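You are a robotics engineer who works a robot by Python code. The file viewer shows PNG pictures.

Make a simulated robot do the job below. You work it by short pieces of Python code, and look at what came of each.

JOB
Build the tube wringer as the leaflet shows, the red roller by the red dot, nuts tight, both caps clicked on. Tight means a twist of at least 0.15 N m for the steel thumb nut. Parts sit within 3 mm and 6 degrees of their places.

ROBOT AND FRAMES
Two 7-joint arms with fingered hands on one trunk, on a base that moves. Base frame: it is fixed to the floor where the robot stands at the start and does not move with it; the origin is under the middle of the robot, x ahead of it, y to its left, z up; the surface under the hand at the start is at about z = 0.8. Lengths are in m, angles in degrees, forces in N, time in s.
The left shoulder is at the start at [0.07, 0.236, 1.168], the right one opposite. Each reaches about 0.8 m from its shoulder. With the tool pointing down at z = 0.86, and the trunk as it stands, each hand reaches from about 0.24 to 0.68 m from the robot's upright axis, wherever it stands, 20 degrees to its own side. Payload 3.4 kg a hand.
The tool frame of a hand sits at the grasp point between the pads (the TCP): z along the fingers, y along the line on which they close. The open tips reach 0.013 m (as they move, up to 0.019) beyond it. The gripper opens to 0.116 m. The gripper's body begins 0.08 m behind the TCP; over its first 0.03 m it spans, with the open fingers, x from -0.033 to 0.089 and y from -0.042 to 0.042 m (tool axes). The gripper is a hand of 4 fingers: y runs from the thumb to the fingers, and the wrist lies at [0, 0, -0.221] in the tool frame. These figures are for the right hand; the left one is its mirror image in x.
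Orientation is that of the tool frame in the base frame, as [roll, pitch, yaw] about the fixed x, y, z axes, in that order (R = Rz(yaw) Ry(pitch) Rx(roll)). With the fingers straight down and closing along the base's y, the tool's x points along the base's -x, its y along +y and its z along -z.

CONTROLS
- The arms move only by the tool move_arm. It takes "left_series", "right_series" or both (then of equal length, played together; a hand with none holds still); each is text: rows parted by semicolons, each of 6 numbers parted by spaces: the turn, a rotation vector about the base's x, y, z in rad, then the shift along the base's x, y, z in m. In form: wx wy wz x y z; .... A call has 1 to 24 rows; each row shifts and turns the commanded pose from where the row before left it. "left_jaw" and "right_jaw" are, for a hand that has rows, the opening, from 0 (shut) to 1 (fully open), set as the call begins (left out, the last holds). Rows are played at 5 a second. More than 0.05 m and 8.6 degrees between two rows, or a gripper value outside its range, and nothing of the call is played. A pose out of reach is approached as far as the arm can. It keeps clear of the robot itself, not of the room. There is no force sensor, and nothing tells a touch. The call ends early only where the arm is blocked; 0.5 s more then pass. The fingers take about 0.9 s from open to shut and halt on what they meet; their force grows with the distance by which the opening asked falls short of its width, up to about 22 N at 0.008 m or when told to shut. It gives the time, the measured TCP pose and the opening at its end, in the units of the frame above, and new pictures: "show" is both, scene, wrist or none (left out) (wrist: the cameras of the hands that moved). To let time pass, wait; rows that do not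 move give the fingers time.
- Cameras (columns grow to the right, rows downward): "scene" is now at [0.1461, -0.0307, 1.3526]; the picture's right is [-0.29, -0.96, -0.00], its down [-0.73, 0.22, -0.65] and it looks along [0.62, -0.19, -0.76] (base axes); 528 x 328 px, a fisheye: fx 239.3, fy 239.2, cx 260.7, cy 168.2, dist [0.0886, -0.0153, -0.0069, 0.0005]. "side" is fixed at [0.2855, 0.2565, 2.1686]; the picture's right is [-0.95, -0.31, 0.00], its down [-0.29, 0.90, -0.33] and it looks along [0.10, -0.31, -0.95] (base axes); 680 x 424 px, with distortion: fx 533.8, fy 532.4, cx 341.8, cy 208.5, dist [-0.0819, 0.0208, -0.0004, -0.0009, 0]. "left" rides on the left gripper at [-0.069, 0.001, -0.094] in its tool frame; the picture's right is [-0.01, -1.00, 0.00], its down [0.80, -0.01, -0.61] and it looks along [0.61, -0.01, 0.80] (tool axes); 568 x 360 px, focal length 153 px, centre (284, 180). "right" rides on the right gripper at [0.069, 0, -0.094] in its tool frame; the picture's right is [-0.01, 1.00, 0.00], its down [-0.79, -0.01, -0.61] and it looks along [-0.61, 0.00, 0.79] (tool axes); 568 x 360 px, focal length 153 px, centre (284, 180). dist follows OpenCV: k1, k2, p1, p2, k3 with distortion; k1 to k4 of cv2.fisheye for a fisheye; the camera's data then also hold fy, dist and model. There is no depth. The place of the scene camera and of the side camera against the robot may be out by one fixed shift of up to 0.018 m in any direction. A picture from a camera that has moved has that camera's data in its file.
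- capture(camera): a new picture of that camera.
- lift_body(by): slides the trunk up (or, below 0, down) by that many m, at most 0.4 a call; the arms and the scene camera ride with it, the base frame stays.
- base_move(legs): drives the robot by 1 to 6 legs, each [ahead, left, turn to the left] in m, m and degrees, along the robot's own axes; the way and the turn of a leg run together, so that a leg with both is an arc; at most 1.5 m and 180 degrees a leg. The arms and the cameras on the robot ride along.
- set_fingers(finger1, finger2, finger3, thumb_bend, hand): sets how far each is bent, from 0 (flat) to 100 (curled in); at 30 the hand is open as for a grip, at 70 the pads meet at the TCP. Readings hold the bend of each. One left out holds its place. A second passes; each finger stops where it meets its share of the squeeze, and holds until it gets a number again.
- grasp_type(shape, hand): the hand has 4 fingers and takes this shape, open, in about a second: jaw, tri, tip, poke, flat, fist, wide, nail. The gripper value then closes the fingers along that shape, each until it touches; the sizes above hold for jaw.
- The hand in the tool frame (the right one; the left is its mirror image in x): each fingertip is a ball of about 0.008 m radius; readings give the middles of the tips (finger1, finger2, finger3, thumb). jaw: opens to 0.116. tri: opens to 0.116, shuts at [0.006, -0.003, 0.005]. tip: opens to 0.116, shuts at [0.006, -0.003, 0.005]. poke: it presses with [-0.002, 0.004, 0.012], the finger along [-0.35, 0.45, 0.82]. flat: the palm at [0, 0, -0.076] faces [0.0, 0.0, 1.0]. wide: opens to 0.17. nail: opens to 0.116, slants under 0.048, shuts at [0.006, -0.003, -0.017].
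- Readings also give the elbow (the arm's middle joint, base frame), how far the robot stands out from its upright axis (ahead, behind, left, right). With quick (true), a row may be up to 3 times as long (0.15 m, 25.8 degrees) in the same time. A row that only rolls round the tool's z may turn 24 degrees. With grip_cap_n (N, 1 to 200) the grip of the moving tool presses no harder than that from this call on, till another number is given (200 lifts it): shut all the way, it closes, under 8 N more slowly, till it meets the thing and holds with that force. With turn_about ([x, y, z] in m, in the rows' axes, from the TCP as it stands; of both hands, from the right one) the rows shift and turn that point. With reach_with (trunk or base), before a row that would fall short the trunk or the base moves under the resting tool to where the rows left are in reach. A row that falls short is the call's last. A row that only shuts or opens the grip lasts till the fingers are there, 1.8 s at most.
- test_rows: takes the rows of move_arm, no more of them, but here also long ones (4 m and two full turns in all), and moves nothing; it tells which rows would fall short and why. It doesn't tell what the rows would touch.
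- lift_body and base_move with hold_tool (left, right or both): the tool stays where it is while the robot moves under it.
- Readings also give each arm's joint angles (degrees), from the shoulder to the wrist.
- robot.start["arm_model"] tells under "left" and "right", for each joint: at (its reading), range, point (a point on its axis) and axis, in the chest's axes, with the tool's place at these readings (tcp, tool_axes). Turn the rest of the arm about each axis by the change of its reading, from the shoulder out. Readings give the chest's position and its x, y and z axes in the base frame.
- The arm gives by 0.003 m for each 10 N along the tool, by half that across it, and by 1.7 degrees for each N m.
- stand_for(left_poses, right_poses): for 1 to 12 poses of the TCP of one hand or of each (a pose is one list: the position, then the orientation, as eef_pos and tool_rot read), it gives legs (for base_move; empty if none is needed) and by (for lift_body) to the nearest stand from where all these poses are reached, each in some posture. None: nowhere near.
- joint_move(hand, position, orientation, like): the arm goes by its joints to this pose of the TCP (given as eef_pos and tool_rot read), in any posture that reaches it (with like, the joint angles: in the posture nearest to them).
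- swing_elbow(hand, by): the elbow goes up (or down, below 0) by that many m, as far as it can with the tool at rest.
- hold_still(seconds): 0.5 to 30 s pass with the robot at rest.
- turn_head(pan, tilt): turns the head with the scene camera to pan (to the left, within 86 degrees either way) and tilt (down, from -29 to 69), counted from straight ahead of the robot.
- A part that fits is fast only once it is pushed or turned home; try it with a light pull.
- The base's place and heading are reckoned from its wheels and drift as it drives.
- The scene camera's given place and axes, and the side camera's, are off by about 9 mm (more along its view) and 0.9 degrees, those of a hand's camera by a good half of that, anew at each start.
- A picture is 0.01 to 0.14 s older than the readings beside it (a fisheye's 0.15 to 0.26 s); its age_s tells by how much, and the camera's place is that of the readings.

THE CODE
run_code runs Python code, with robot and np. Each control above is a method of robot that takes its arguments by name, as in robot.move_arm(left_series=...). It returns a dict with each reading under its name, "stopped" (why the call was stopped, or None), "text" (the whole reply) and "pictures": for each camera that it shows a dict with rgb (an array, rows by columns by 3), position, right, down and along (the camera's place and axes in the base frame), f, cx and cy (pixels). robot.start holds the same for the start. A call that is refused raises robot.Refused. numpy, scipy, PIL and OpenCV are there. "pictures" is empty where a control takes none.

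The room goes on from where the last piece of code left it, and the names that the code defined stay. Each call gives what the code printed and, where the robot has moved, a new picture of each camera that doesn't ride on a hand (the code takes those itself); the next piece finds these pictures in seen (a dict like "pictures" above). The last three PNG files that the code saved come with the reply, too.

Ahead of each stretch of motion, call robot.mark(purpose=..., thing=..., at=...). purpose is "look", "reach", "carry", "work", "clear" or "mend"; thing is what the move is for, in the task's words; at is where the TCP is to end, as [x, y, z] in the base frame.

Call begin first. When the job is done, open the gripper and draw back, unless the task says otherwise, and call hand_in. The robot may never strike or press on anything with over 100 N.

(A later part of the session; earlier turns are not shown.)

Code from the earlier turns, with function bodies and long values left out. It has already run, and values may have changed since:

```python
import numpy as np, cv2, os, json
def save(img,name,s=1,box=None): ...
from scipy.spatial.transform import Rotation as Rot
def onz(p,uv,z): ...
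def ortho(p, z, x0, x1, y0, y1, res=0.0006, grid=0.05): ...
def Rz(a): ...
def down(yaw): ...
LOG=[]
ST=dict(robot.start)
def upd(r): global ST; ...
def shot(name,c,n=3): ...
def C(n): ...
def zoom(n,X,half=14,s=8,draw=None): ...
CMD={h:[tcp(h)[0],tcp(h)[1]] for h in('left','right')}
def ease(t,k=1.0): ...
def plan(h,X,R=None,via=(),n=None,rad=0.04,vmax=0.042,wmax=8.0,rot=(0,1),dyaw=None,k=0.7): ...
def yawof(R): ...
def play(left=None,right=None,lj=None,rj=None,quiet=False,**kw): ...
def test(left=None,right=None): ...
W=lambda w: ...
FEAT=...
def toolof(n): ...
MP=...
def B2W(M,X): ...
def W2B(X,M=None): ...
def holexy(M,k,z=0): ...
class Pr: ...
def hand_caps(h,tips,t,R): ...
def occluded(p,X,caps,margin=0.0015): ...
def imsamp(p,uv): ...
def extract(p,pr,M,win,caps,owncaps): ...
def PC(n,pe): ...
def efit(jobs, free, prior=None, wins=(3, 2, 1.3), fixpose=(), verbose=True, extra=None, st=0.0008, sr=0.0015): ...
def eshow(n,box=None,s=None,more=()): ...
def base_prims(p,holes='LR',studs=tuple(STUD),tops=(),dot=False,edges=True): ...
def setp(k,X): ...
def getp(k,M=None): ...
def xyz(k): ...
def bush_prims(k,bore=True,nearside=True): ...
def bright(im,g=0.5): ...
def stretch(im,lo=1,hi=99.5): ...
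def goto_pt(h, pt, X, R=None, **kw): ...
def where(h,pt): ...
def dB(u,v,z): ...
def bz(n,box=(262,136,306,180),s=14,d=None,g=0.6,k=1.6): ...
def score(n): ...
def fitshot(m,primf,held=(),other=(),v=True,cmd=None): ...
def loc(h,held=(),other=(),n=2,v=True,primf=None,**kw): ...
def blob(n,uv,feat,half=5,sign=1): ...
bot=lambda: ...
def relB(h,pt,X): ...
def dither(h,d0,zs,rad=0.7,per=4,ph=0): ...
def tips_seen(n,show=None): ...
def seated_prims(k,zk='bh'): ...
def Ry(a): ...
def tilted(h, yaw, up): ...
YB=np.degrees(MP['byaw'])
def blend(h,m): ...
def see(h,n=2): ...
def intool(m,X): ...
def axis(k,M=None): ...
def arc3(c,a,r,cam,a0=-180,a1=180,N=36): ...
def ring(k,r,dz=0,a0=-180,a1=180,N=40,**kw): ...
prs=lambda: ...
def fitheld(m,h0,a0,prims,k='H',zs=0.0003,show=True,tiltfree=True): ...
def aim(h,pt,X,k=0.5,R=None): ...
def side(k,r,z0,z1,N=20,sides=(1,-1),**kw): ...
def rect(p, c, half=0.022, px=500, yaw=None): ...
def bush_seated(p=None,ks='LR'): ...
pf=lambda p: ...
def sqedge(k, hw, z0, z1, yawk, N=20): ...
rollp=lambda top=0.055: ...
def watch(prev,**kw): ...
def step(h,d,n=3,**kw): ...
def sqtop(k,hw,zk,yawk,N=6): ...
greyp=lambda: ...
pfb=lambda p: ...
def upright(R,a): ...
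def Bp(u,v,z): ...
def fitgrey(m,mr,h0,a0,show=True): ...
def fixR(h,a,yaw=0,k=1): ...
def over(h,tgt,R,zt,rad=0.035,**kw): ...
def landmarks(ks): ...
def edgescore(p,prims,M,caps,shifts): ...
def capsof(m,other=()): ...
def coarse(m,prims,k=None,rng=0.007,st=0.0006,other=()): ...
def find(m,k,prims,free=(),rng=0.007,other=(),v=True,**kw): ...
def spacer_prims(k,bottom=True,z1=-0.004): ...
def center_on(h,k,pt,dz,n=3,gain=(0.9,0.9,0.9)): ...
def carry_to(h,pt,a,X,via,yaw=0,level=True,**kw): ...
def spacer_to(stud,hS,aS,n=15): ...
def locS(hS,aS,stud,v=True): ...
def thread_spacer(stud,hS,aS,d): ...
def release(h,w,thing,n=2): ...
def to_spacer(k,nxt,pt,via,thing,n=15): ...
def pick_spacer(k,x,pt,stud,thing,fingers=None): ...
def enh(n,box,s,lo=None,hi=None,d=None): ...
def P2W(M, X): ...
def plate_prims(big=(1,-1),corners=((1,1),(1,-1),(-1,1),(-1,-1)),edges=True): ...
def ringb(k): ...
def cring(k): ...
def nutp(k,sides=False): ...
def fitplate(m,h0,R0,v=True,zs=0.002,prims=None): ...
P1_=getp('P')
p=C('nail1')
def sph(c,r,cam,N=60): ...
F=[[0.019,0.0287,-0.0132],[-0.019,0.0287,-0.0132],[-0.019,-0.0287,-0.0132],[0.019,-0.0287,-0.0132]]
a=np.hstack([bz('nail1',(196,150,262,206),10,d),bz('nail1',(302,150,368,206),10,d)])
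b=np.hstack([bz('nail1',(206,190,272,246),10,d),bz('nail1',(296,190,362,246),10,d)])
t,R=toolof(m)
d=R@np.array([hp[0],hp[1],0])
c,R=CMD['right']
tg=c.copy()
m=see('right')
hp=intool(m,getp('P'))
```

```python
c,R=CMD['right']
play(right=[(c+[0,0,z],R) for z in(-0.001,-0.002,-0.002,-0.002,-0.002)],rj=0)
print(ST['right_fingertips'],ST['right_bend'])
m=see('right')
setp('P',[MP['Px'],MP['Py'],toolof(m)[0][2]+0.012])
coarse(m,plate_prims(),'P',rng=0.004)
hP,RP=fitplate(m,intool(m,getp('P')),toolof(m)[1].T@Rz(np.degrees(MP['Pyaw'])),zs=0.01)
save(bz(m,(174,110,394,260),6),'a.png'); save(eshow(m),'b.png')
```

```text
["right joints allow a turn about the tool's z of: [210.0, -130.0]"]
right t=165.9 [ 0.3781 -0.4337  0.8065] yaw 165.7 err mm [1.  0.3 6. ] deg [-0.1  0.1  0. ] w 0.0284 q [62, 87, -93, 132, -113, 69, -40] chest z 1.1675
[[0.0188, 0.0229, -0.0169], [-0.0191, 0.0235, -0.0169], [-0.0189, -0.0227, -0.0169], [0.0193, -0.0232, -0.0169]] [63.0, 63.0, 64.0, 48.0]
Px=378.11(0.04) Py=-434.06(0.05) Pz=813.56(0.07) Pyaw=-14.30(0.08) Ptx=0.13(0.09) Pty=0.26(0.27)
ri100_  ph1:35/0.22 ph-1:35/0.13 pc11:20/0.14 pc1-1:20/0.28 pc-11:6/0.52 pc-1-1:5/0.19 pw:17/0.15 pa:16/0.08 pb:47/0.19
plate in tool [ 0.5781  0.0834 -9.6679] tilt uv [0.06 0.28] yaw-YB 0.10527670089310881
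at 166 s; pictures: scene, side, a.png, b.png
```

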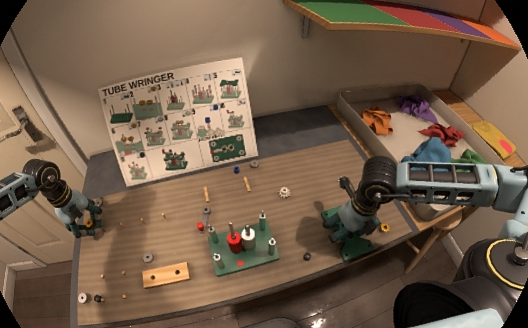

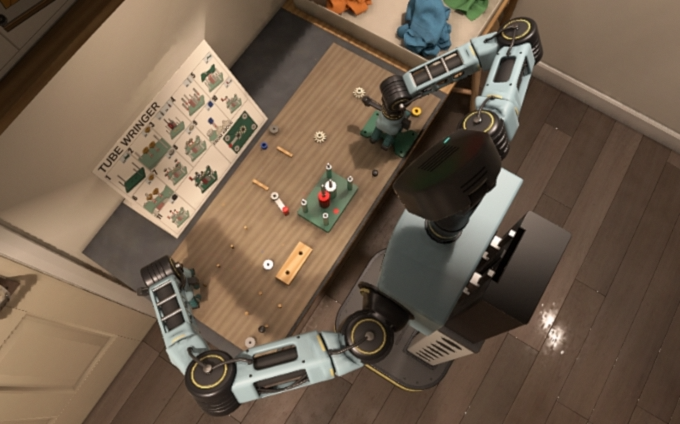

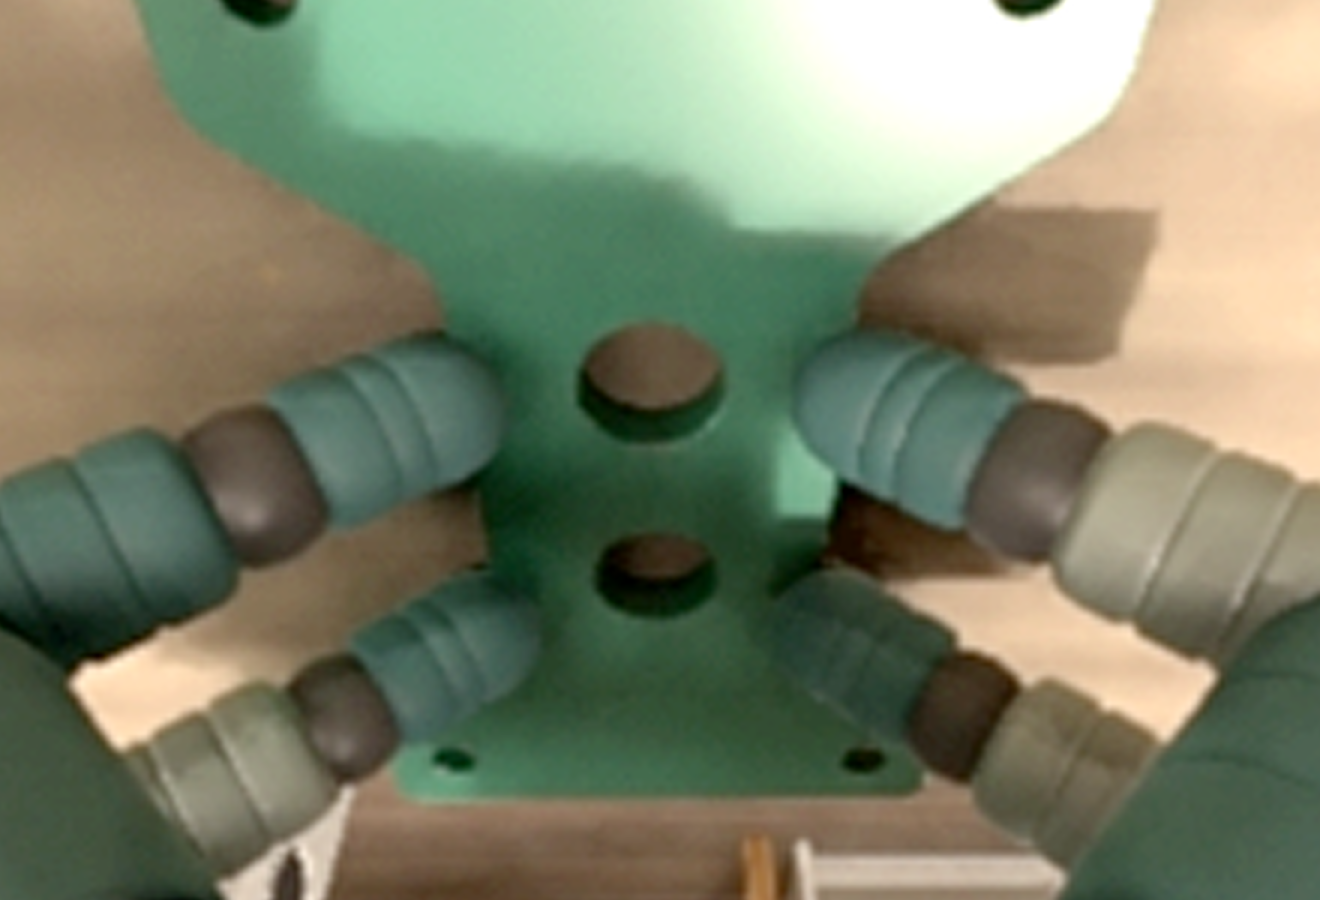

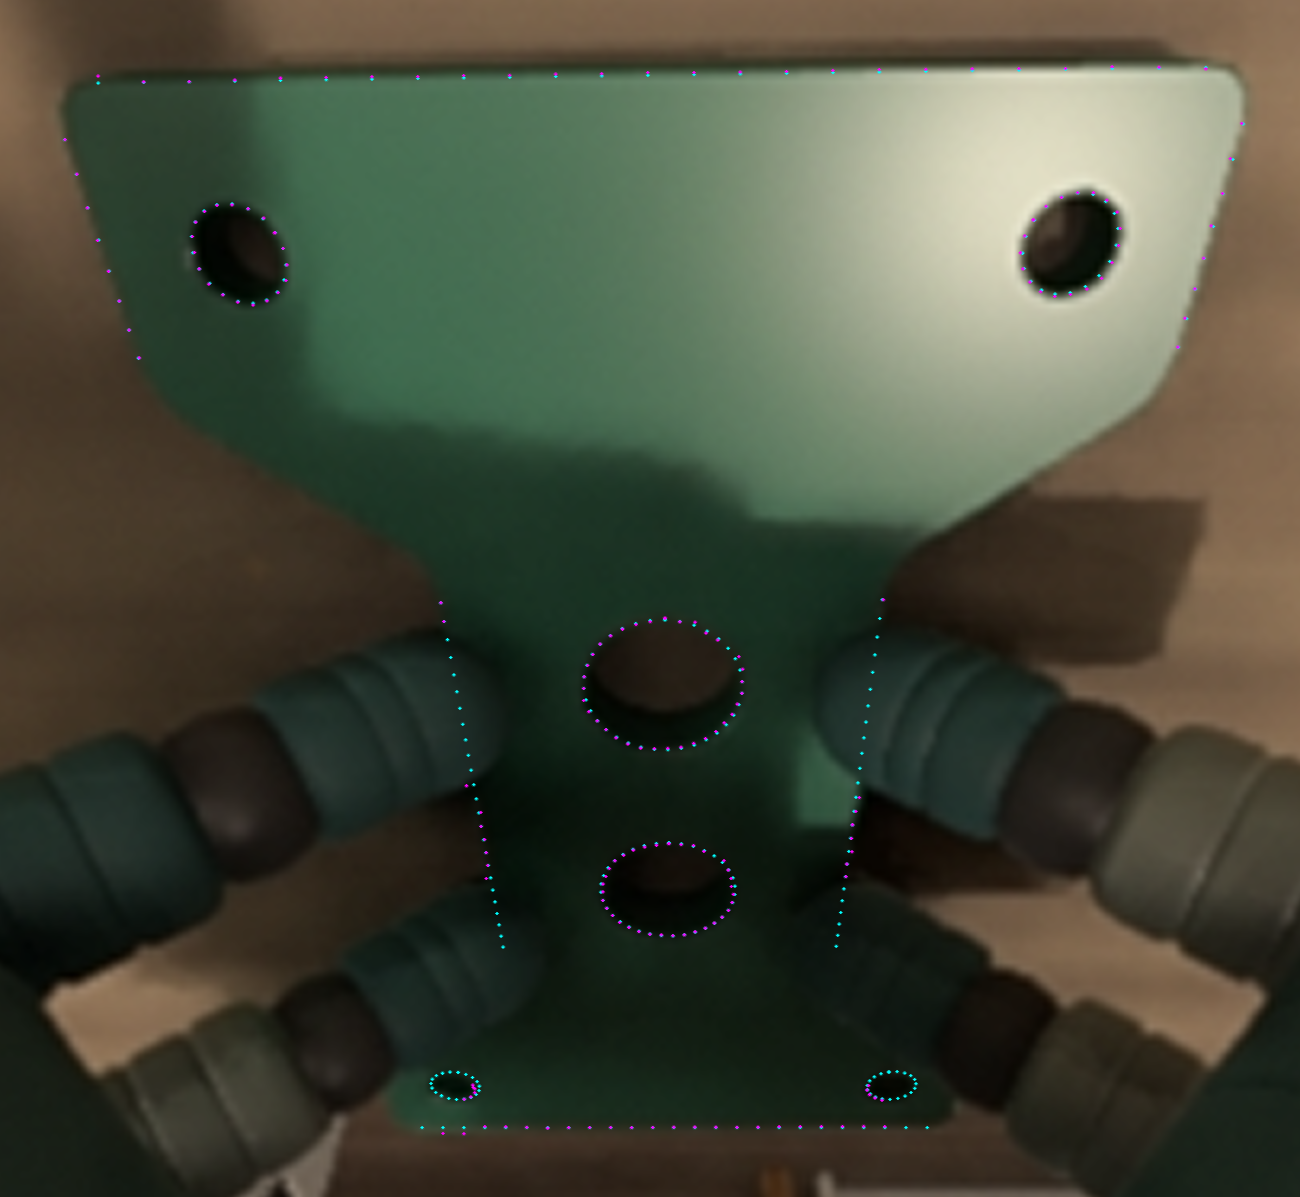

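```python
for n in ['ri090_','ri097_','ri098_']:
    p=C(n); Y=FEAT['Y'](p['rgb'].astype(float)); E=[]
    setp('P',P1_); MP.update(Ptx=0,Pty=0,Pyaw=np.radians(-14.6)); coarse(n,plate_prims(),'P',rng=0.004)
    efit({n:(plate_prims(),)},xyz('P')+['Pyaw'],prior=dict(Pyaw=0.05,Pz=0.003),fixpose=[n],verbose=False)
    for x in list(range(20,100,10))+list(range(200,212,4))+list(range(356,370,4))+list(range(372,440,10)):
        col=Y[200:228,x-1:x+2].mean(1); g=np.diff(col); i=g.argmin()
        if 0<i<len(g)-1 and g[i]<-12:
            s=(g[i-1]-g[i+1])/(2*(g[i-1]-2*g[i]+g[i+1])); X=onz(p,[x,200.5+i+s],MP['Pz']-0.008); E.append(W2B(X)[:2]*1000)
    print(n,'plate uv',(W2B(getp('P'))*1000).round(1)); print(np.round(E,1).tolist())
for k,X in dict(bushC=[0.324,-0.524,0.82],capA=[0.381,-0.307,0.82],gearB=[0.498,-0.532,0.82]).items(): print(k,(W2B(X)*1000).round(0))
save(ortho(C('ri097_'),0.8088,0.27,0.50,-0.60,-0.26,res=0.0003),'a.png')
save(ortho(C('sc152'),0.8088,0.25,0.55,-0.65,-0.15,res=0.0005),'b.png')
```

```text
ri090_ plate uv [ -35.4 -262.    -7.6]
[[-104.5, 81.4], [-104.6, 68.2], [-104.6, 54.9], [-104.1, 41.3], [-104.4, 28.4], [-104.2, 15.1], [-104.2, 1.9], [-104.3, -11.2], [-104.0, -415.1], [-113.7, -432.6]]
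ri097_ plate uv [ -35.3 -260.    -7.5]
[[-103.9, 67.5], [-104.1, 54.9], [-104.2, 42.3], [-104.3, 29.6], [-104.3, 16.9], [-103.5, 3.6], [-103.7, -8.9], [-104.1, -21.2], [-104.2, -157.9], [-104.4, -162.7], [-104.4, -167.6], [-103.8, -346.0], [-103.9, -350.8], [-103.6, -355.4], [-94.6, -373.3]]
ri098_ plate uv [ -34.7 -259.7   -8.1]
[[-102.8, 50.4], [-103.0, 38.7], [-102.4, 26.1], [-102.7, 14.5], [-102.7, 2.5], [-102.6, -9.4], [-102.9, -21.1], [-103.2, -32.7], [-103.6, -162.4], [-103.5, -167.1], [-103.3, -171.9], [-102.8, -343.2], [-102.9, -347.9], [-103.0, -352.5], [-103.0, -357.0], [-103.0, -361.6], [-93.6, -424.7]]
bushC [ -65. -360.   -4.]
capA [ -64. -136.   -4.]
gearB [ 106. -325.   -4.]
at 166 s; pictures: a.png, b.png
```

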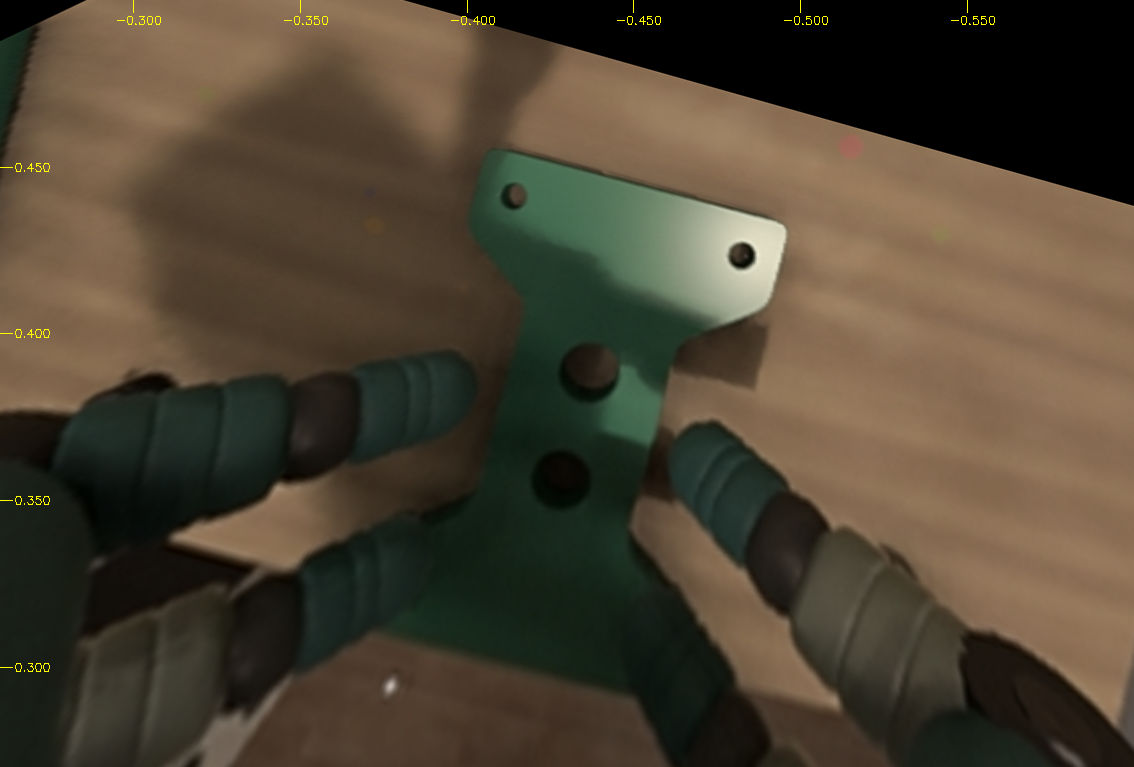

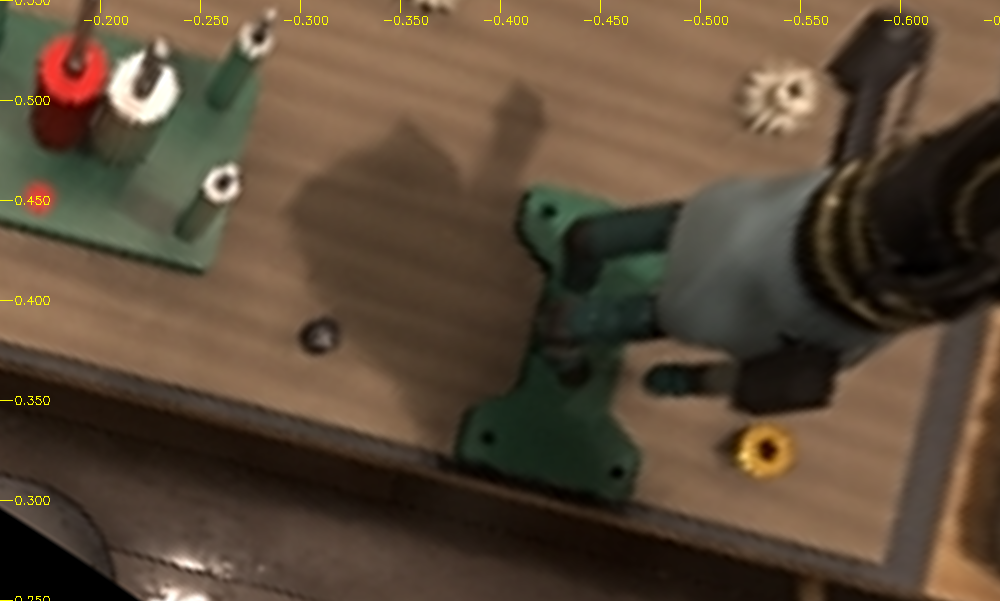

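```python
c,R=CMD['right']
setp('P',[0.3781,-0.434,0.8167]); MP.update(Ptx=0,Pty=0,Pyaw=np.radians(-14.4))
goal=Bp(-0.086,-0.247,0.803); d=goal-getp('P'); tg=np.r_[c[:2]+d[:2],0.803]
robot.mark(purpose='mend',thing='top plate',at=tg.tolist())
rows=[(np.r_[c[:2],0.803],R)]*2
n=21
for i in range(1,n+1):
    er=ease(min(1,i/16),0.6); e=ease(np.clip((i-5)/(n-5),0,1),0.7)
    rows.append((np.r_[c[:2]+d[:2]*e,0.803],Rz(-90*er)@R))
test(right=rows)
print(max(np.degrees(np.linalg.norm(Rot.from_matrix(b[1]@a[1].T).as_rotvec())) for a,b in zip(rows,rows[1:])))
```

```text
every row is in reach
right fingertips at the last pose, as now bent (base frame): [[0.305, -0.422, 0.82], [0.314, -0.385, 0.82], [0.359, -0.396, 0.82], [0.349, -0.433, 0.82]]
7.286132812500001
at 166 s; pictures: scene, side
```

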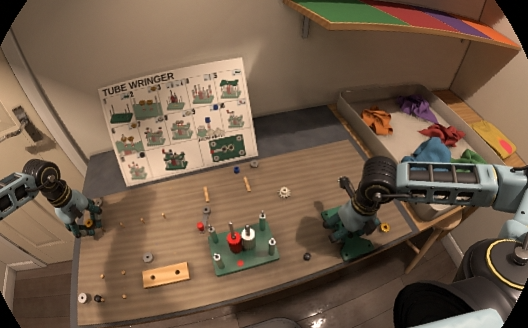

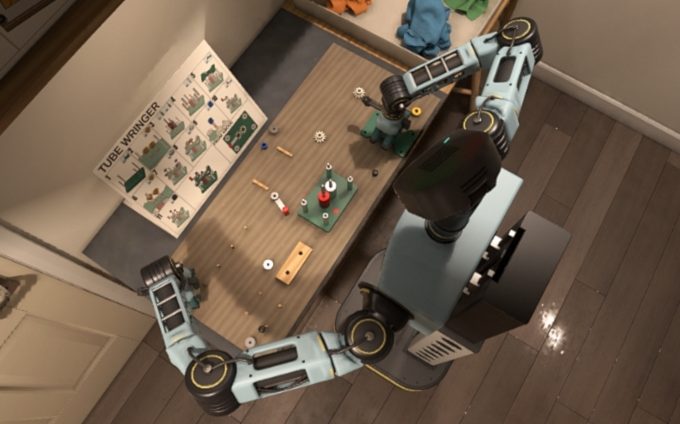

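```python
def platefit(m,hz,v=True):
    t,R=toolof(m); best=None
    for dy in(-6,-3,0,3,6):
        setp('P',t+R@np.array([0,0,hz])); MP.update(Ptx=0,Pty=0,Pyaw=np.radians(yawof(R)-180+dy))
        s=coarse(m,plate_prims(),'P',rng=0.006,st=0.001)
        sc=edgescore(C(m),plate_prims(),MP,capsof(m,()),np.zeros((1,3)))[0]
        if best is None or sc>best[0]: best=(sc,getp('P'),MP['Pyaw'])
    setp('P',best[1]); MP['Pyaw']=best[2]
    efit({m:(plate_prims(),)},xyz('P')+['Pyaw'],prior=dict(Pyaw=0.05,Pz=0.005),fixpose=[m],verbose=v)
    hp=intool(m,getp('P')); lag=(np.degrees(MP['Pyaw'])-(yawof(R)-180)+180)%360-180
    print('in tool',(hp*1000).round(2),'lag %.1f'%lag,'uv',(W2B(getp('P'))*1000).round(1)); return hp,lag
play(right=rows[:11],rj=W(0.049)); print(ST['right_fingertips'])
m=see('right'); hp,lag=platefit(m,-0.011)
save(eshow(m),'a.png')
if abs(lag)<7 and np.abs(hp[:2]).max()<0.007:
    play(right=rows[11:]); print(ST['right_fingertips'])
    m=see('right'); hp,lag=platefit(m,-0.011); save(eshow(m),'b.png'); save(C(m)['rgb'],'c.png',2)
```

```text
["right joints allow a turn about the tool's z of: [150.0, -180.0]"]
right t=168.8 [ 0.3701 -0.4318  0.8049] yaw 113.8 err mm [ 1.5 -2.5  1.9] deg [-0.1  0.4  0.4] w 0.0484 q [59, 88, -90, 134, -114, 69, 13] chest z 1.1685
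[[0.0189, 0.0302, -0.0133], [-0.0195, 0.0303, -0.0131], [-0.0192, -0.0289, -0.0128], [0.0187, -0.0288, -0.0129]]
Px=369.50(0.04) Py=-431.00(0.04) Pz=815.18(0.06) Pyaw=-63.22(0.05)
ri101_  ph1:36/0.11 ph-1:36/0.16 pc11:20/0.20 pc1-1:20/0.27 pc-11:19/0.33 pc-1-1:10/0.28 pw:36/0.20 pa:19/0.16 pb:49/0.14
in tool [  0.55   0.09 -10.89] lag 3.0 uv [ -44.  -258.9   -9.2]
["right joints allow a turn about the tool's z of: [110.0, -220.0]"]
right t=171.6 [ 0.334  -0.4085  0.8049] yaw 75.9 err mm [3.2 0.4 1.9] deg [-0.1 -0.7  0.2] w 0.0492 q [54, 93, -92, 142, -121, 66, 56] chest z 1.1685
[[0.019, 0.0298, -0.0118], [-0.0195, 0.0303, -0.0131], [-0.019, -0.0302, -0.0129], [0.0189, -0.0297, -0.0128]]
Px=332.48(0.04) Py=-409.40(0.04) Pz=815.56(0.06) Pyaw=-104.44(0.04)
ri102_  ph1:29/0.09 ph-1:36/0.09 pc11:20/0.20 pc1-1:20/0.08 pc-11:20/0.28 pc-1-1:20/0.42 pw:26/0.15 pa:16/0.14 pb:50/0.32
in tool [  0.47  -0.65 -11.08] lag -0.2 uv [ -85.2 -247.2   -8.8]
at 172 s; pictures: scene, side, a.png, b.png, c.png
```

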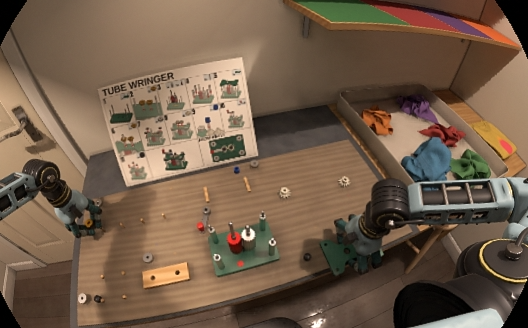

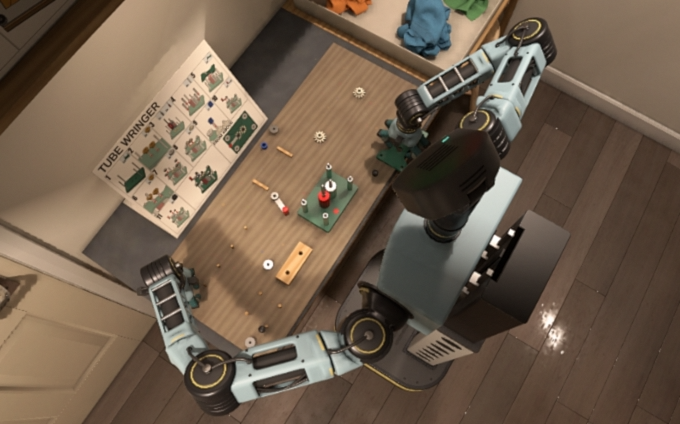

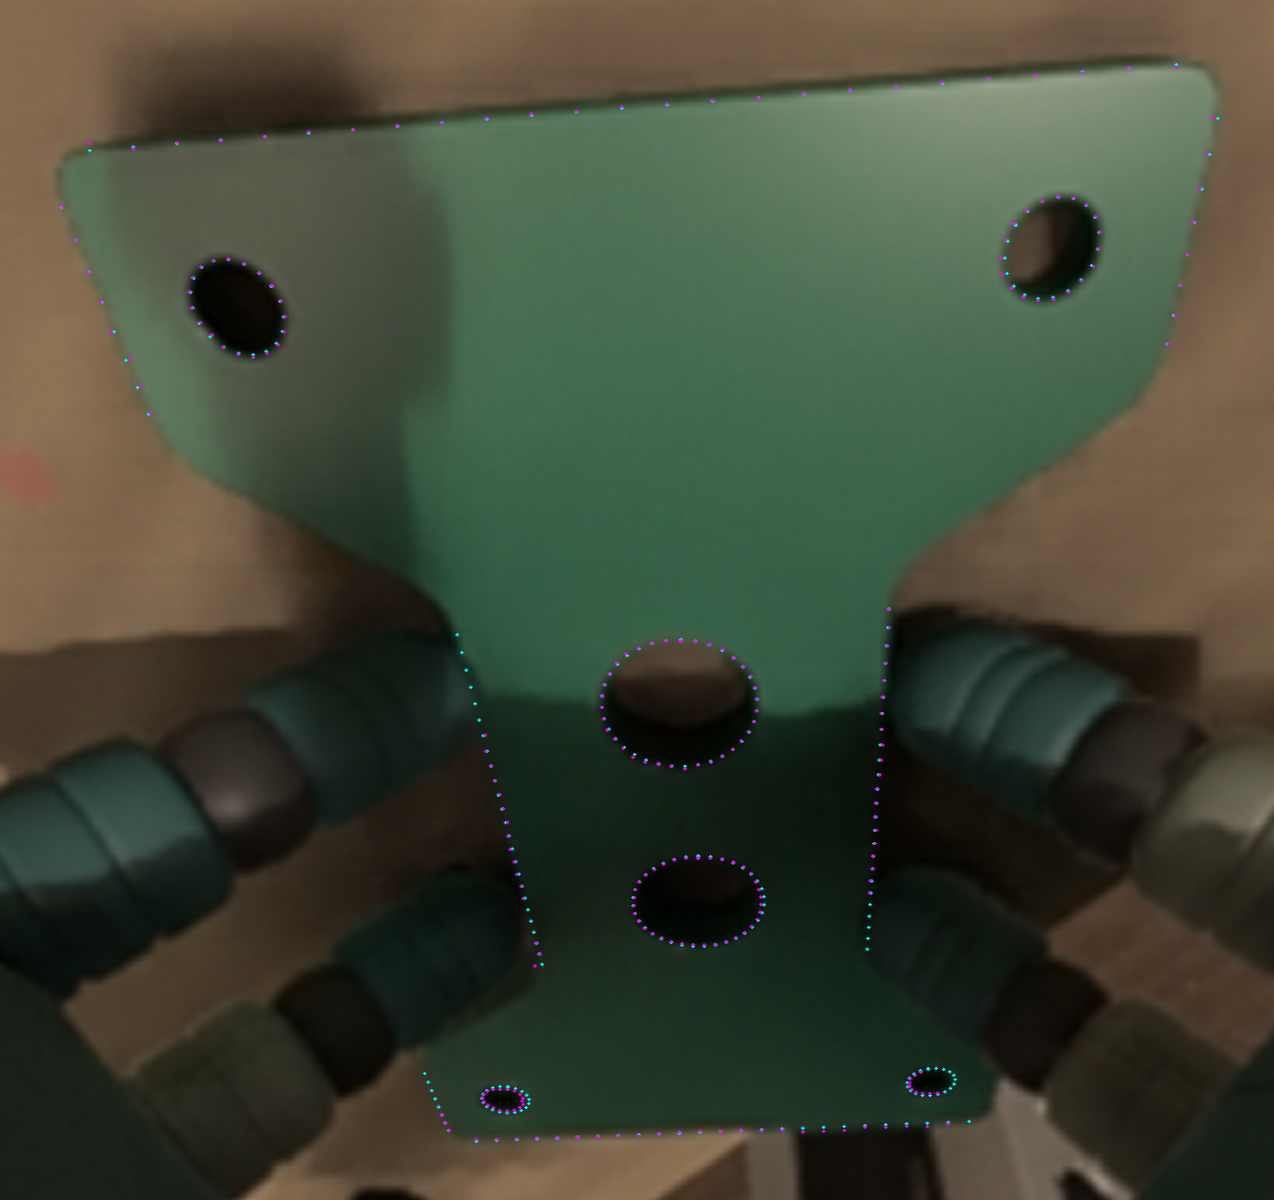

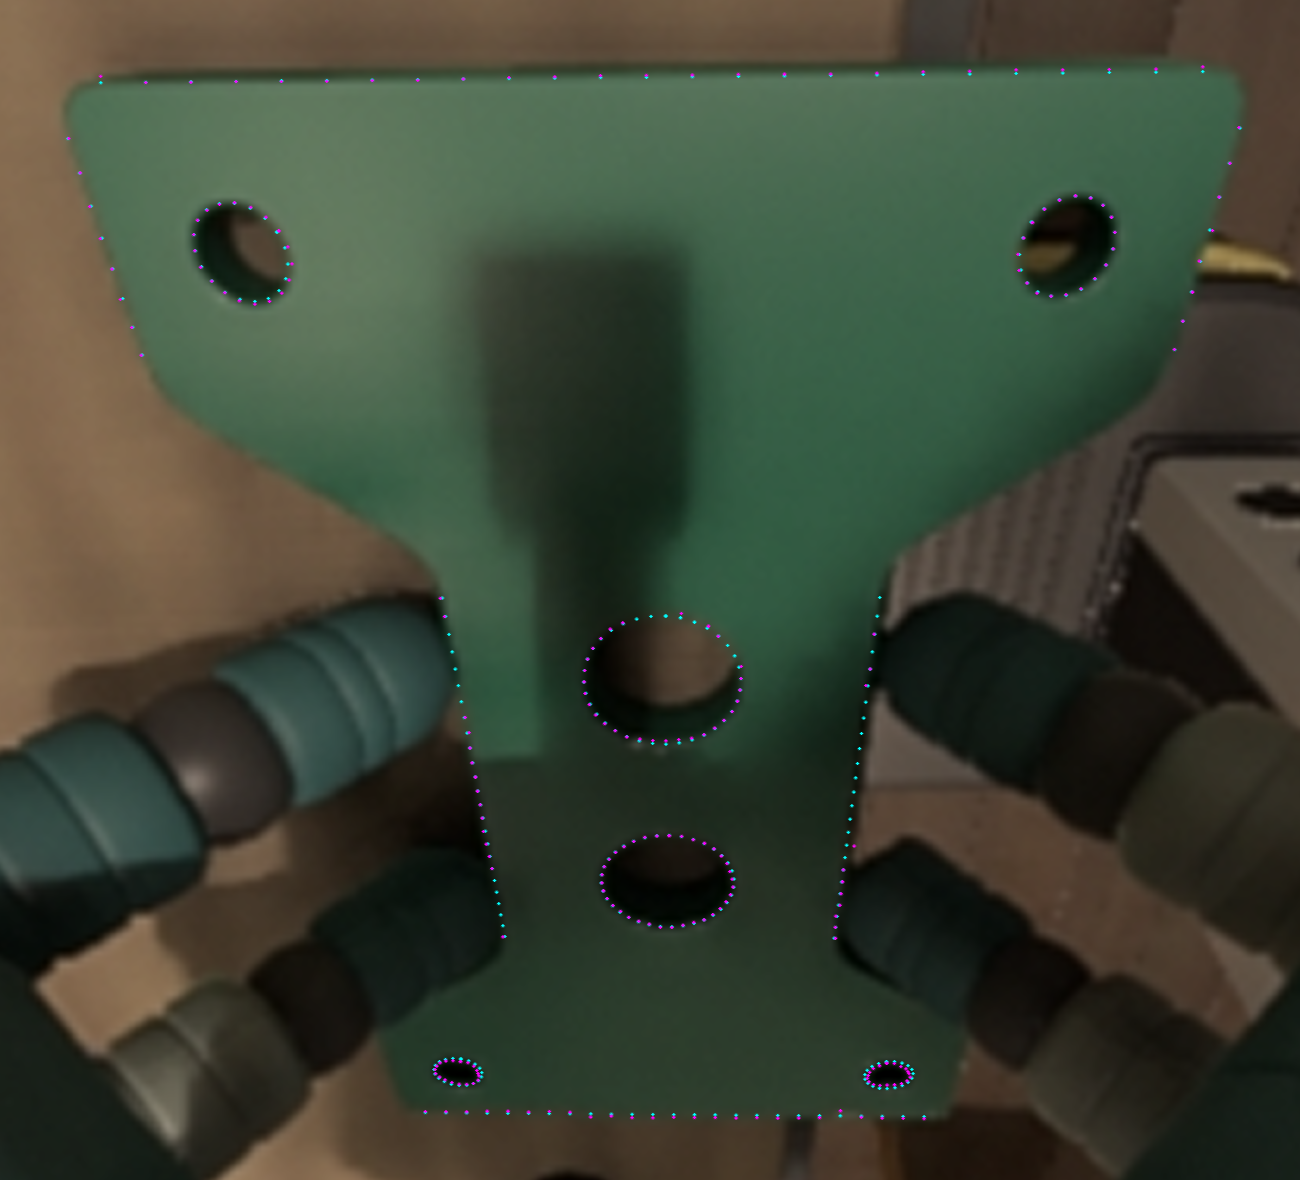

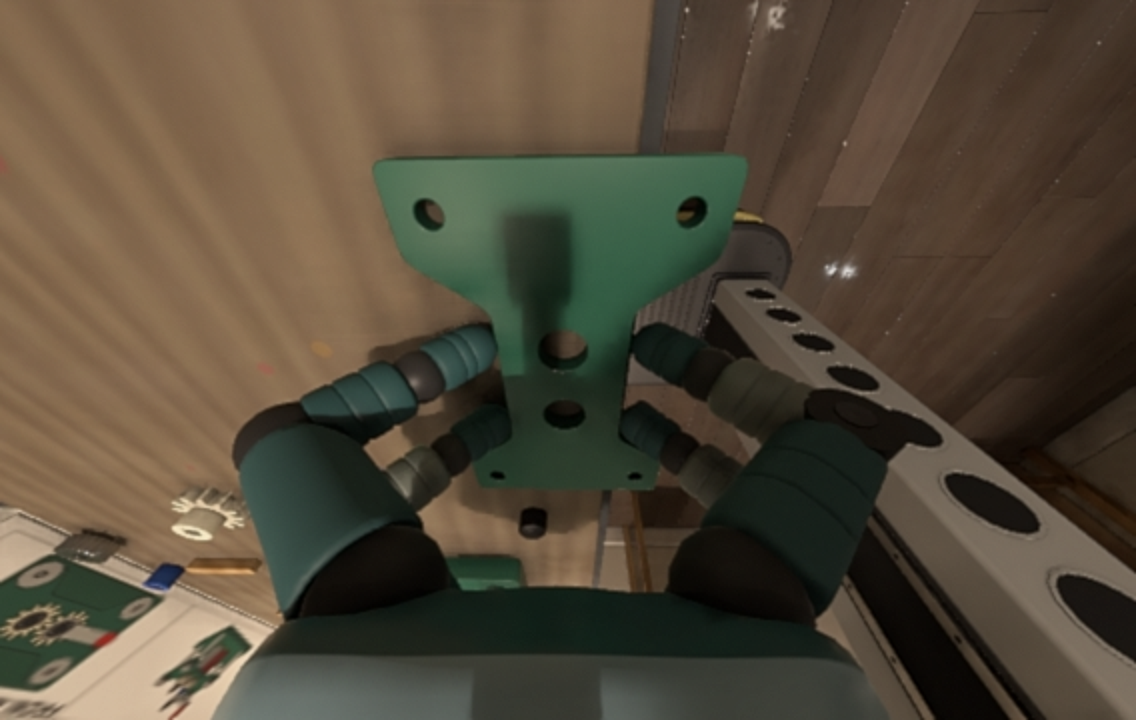

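```python
PC0=getp('P').copy(); PC0[2]=0.8167; print(PC0)
c,R=CMD['right']; t,Rt=toolof(m)
off=np.r_[(t-c)[:2],0]; print('off',off*1000)
robot.mark(purpose='mend',thing='top plate',at=[PC0[0],PC0[1],0.82])
play(right=plan('right',c+[0,0,0.027],n=4,k=0.5),quiet=True)
r=upd(robot.grasp_type(shape='jaw',hand='right'))
U=Rz(YB)@np.array([1.,0,0]); V=Rz(YB)@np.array([0,1.,0])
def rolled(a): return Rot.from_rotvec(V*np.radians(a)).as_matrix()@down(YB+90)   # a>0: robot side up
print(rolled(6)[:,1], R[:,1])
ptA=np.array([0,-0.0325,0.005])
XA=np.r_[(PC0+U*0.0325)[:2],0.8175]
Rg=rolled(-6); tg=XA-Rg@ptA-off*0.5; print(tg)
pl=plan('right',tg,Rg,n=6,k=0.5)
play(right=pl,rj=W(0.050)); print(ST['right_fingertips'])
m=see('right'); hp,lag=platefit(m,0.003)
t,Rt=toolof(m)
for f in ST['right_fingertips']: print(((t+Rt@np.array(f)-getp('P'))@Rz(YB)*1000).round(1))
save(bz(m,(174,100,394,250),6),'a.png')
```

```text
[ 0.3325 -0.4094  0.8167]
off [1.2987 0.127  0.    ]
['right hand out of reach, approached as far as the arm can: row 3 (row 3: joint 4 at its end (1 is at the shoulder); short by 0.006 m and 0.0 degrees)', "right joints allow a turn about the tool's z of: [110.0, -220.0]"]
[-0.9633  0.2474  0.1045] [-0.969   0.2472  0.    ]
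[ 0.3315 -0.4094  0.8191]
["right joints allow a turn about the tool's z of: [110.0, -230.0]"]
right t=175.5 [ 0.3352 -0.4118  0.8171] yaw 75.7 err mm [ 3.7 -2.4 -2. ] deg [ 0.1 -0.   0.1] w 0.049 q [53, 97, -91, 146, -126, 63, 58] chest z 1.1684
[[0.02, 0.025, 0.003], [-0.0184, 0.0247, 0.0024], [-0.0182, -0.0352, 0.0025], [0.0186, -0.0338, 0.0029]]
Px=333.80(0.04) Py=-411.07(0.04) Pz=817.78(0.07) Pyaw=-104.89(0.05)
ri103_  ph1:36/0.12 ph-1:36/0.11 pc11:20/0.15 pc1-1:20/0.06 pc-11:20/0.41 pc-1-1:15/0.36 pw:36/0.12 pa:17/0.20 pb:49/0.11
in tool [ 0.3  -0.35  0.18] lag -0.5 uv [ -83.5 -248.5   -6.6]
[-24.9 -19.7  -5.5]
[-24.7  18.7  -4.8]
[34.9 18.5  1.3]
[ 33.6 -18.3   0.7]
at 175 s; pictures: scene, side, a.png
```

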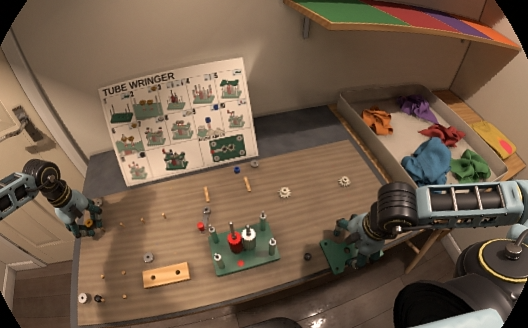

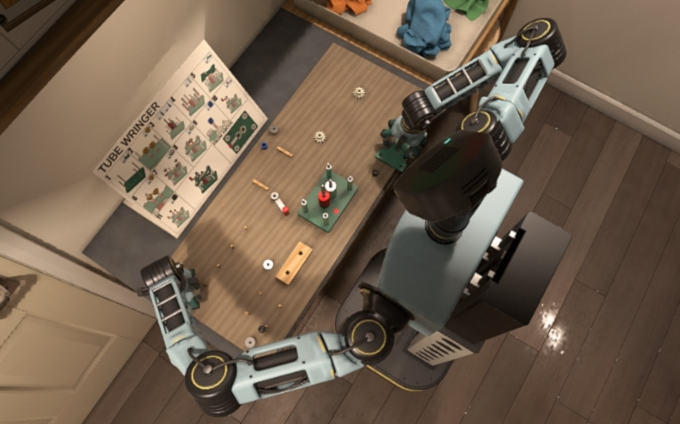

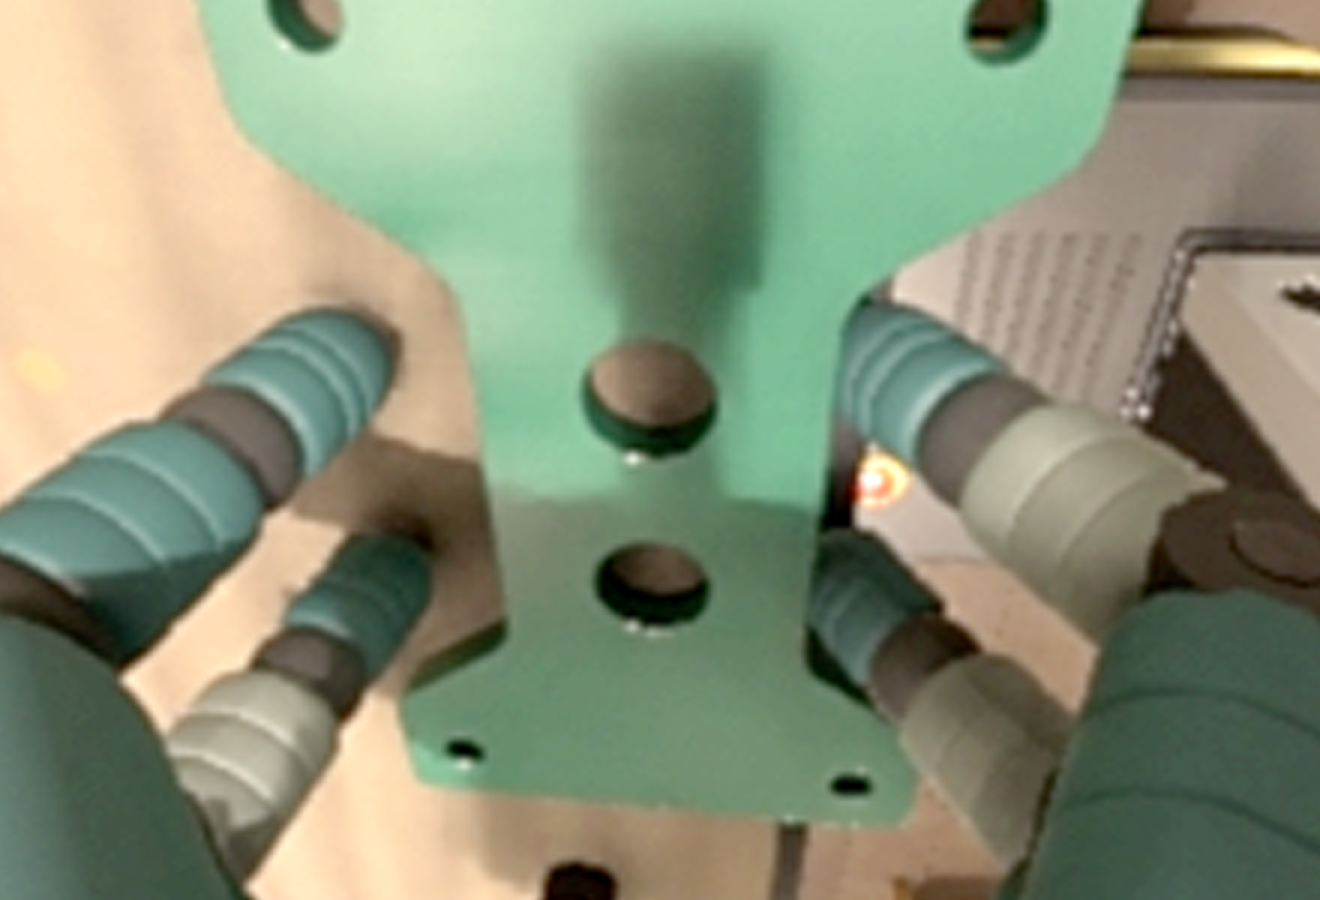

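```python
for a,t_ in LOG[-2:]:
    print(a); print([l for l in t_.split('\n') if l.startswith(('time','right_eef','right_tool','right_grip','right_fing','right_joint','right hand','chest p'))])
print(r['text'])
hP,RP=fitplate(m,hp,toolof(m)[1].T@Rz(np.degrees(MP['Pyaw'])),zs=0.01)
t,Rt=toolof(m); o=getp('P'); Rw=(P2W(MP,np.eye(3))-o).T
for f in ST['right_fingertips']: print(((t+Rt@np.array(f)-o)@Rw*1000).round(1))
save(eshow(m),'a.png')
shot('sc175','scene'); save(zoom('sc175',o,45,10),'b.png')
```

```text
{'right_series': '0.000000 0.000000 0.000000 0.000000 0.000000 0.005484; 0.000000 0.000000 0.000000 0.000000 0.000000 0.008016; 0.000000 0.000000 0.000000 0.000000 0.000000 0.008016; 0.000000 0.000000 0.000000 0.000000 0.000000 0.005484'}
['time: 172.7', 'right_eef_pos: [0.3314, -0.4083, 0.817]', 'right_tool_rot: [-179.9, 0.2, -104.1]', 'right_gripper_width: 0.0494', 'right_fingertips: [[0.019, 0.0298, -0.0118], [-0.02, 0.0296, -0.0132], [-0.0191, -0.0304, -0.0114], [0.0196, -0.0304, -0.0124]]', 'right_joint angles: [54.9, 94.7, -90.0, 144.1, -118.1, 67.8, 55.3]', 'right hand out of reach, approached as far as the arm can: row 3 (row 3: joint 4 at its end (1 is at the shoulder); short by 0.006 m and 0.0 degrees)', 'chest position: [0.1557, -0.0586, 1.1685]']
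{'right_series': '-0.003126 -0.012211 -0.000184 0.000086 -0.000054 -0.001315; -0.004569 -0.017847 -0.000269 0.000126 -0.000079 -0.001922; -0.005290 -0.020665 -0.000311 0.000145 -0.000091 -0.002225; -0.005290 -0.020665 -0.000311 0.000145 -0.000091 -0.002225; -0.004569 -0.017847 -0.000269 0.000126 -0.000079 -0.001922; -0.003126 -0.012211 -0.000184 0.000086 -0.000054 -0.001315', 'right_jaw': 0.4310344827586207}
['time: 175.5', 'right_eef_pos: [0.3352, -0.4118, 0.8171]', 'right_tool_rot: [-174.0, 0.1, -104.3]', 'right_gripper_width: 0.049', 'right_fingertips: [[0.02, 0.025, 0.003], [-0.0184, 0.0247, 0.0024], [-0.0182, -0.0352, 0.0025], [0.0186, -0.0338, 0.0029]]', 'right_joint angles: [53.4, 97.4, -91.4, 146.2, -125.9, 62.8, 58.1]', 'chest position: [0.1526, -0.056, 1.1684]']
time: 173.6
left_eef_pos: [0.7278, 0.1565, 0.8252]
left_tool_rot: [180.0, 0.2, -149.2]
left_gripper_width: 0.0187
left_shape: jaw
left_bend: [62.0, 65.0, 65.0, 63.0]
left_fingertips: [[-0.0184, 0.0191, 0.0047], [0.0184, 0.0156, 0.0051], [0.0187, -0.0146, 0.0044], [-0.0183, -0.019, 0.005]]
left_joint angles: [97.3, 54.5, -122.4, 85.0, -83.0, 64.1, -17.8]
left_elbow: [0.4992, 0.3148, 1.1711]
right_eef_pos: [0.3305, -0.4082, 0.8187]
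right_tool_rot: [-179.5, 0.0, -104.3]
right_gripper_width: 0.1135
right_shape: jaw
right_bend: [31.0, 31.0, 31.0, 31.0]
right_fingertips: [[0.0187, 0.0652, 0.0046], [-0.0185, 0.0647, 0.005], [-0.0194, -0.0648, 0.0049], [0.0184, -0.0647, 0.005]]
right_joint angles: [55.0, 95.1, -89.9, 144.6, -118.4, 67.9, 55.6]
right_elbow: [0.1021, -0.5714, 1.1662]
trunk travel left (down, up): [-0.675, 0.265]
robot x, y, heading: [0.1527, -0.0573, -13.8]
stands out: [0.582, 0.263, 0.517, 0.575]
chest position: [0.154, -0.0576, 1.1684]
chest axes: [[0.9712, -0.2381, -0.0011], [0.2381, 0.9712, -0.0003], [0.0012, 0.0, 1.0]]
head pan, tilt: [-16.9, 49.6]
Px=333.80(0.04) Py=-411.07(0.04) Pz=817.77(0.07) Pyaw=-104.89(0.06) Ptx=-0.02(0.21) Pty=0.07(0.08)
ri103_  ph1:36/0.12 ph-1:36/0.11 pc11:20/0.13 pc1-1:20/0.05 pc-11:20/0.42 pc-1-1:15/0.31 pw:36/0.12 pa:17/0.13 pb:49/0.10
plate in tool [ 0.301  -0.3431  0.188 ] tilt uv [-0.04  0.06] yaw-YB -90.49044561131399
[ 19.9 -24.7  -5.4]
[-18.5 -24.9  -4.7]
[-18.8  34.7   1.3]
[18.  33.7  0.7]
at 175 s; pictures: a.png, b.png
```

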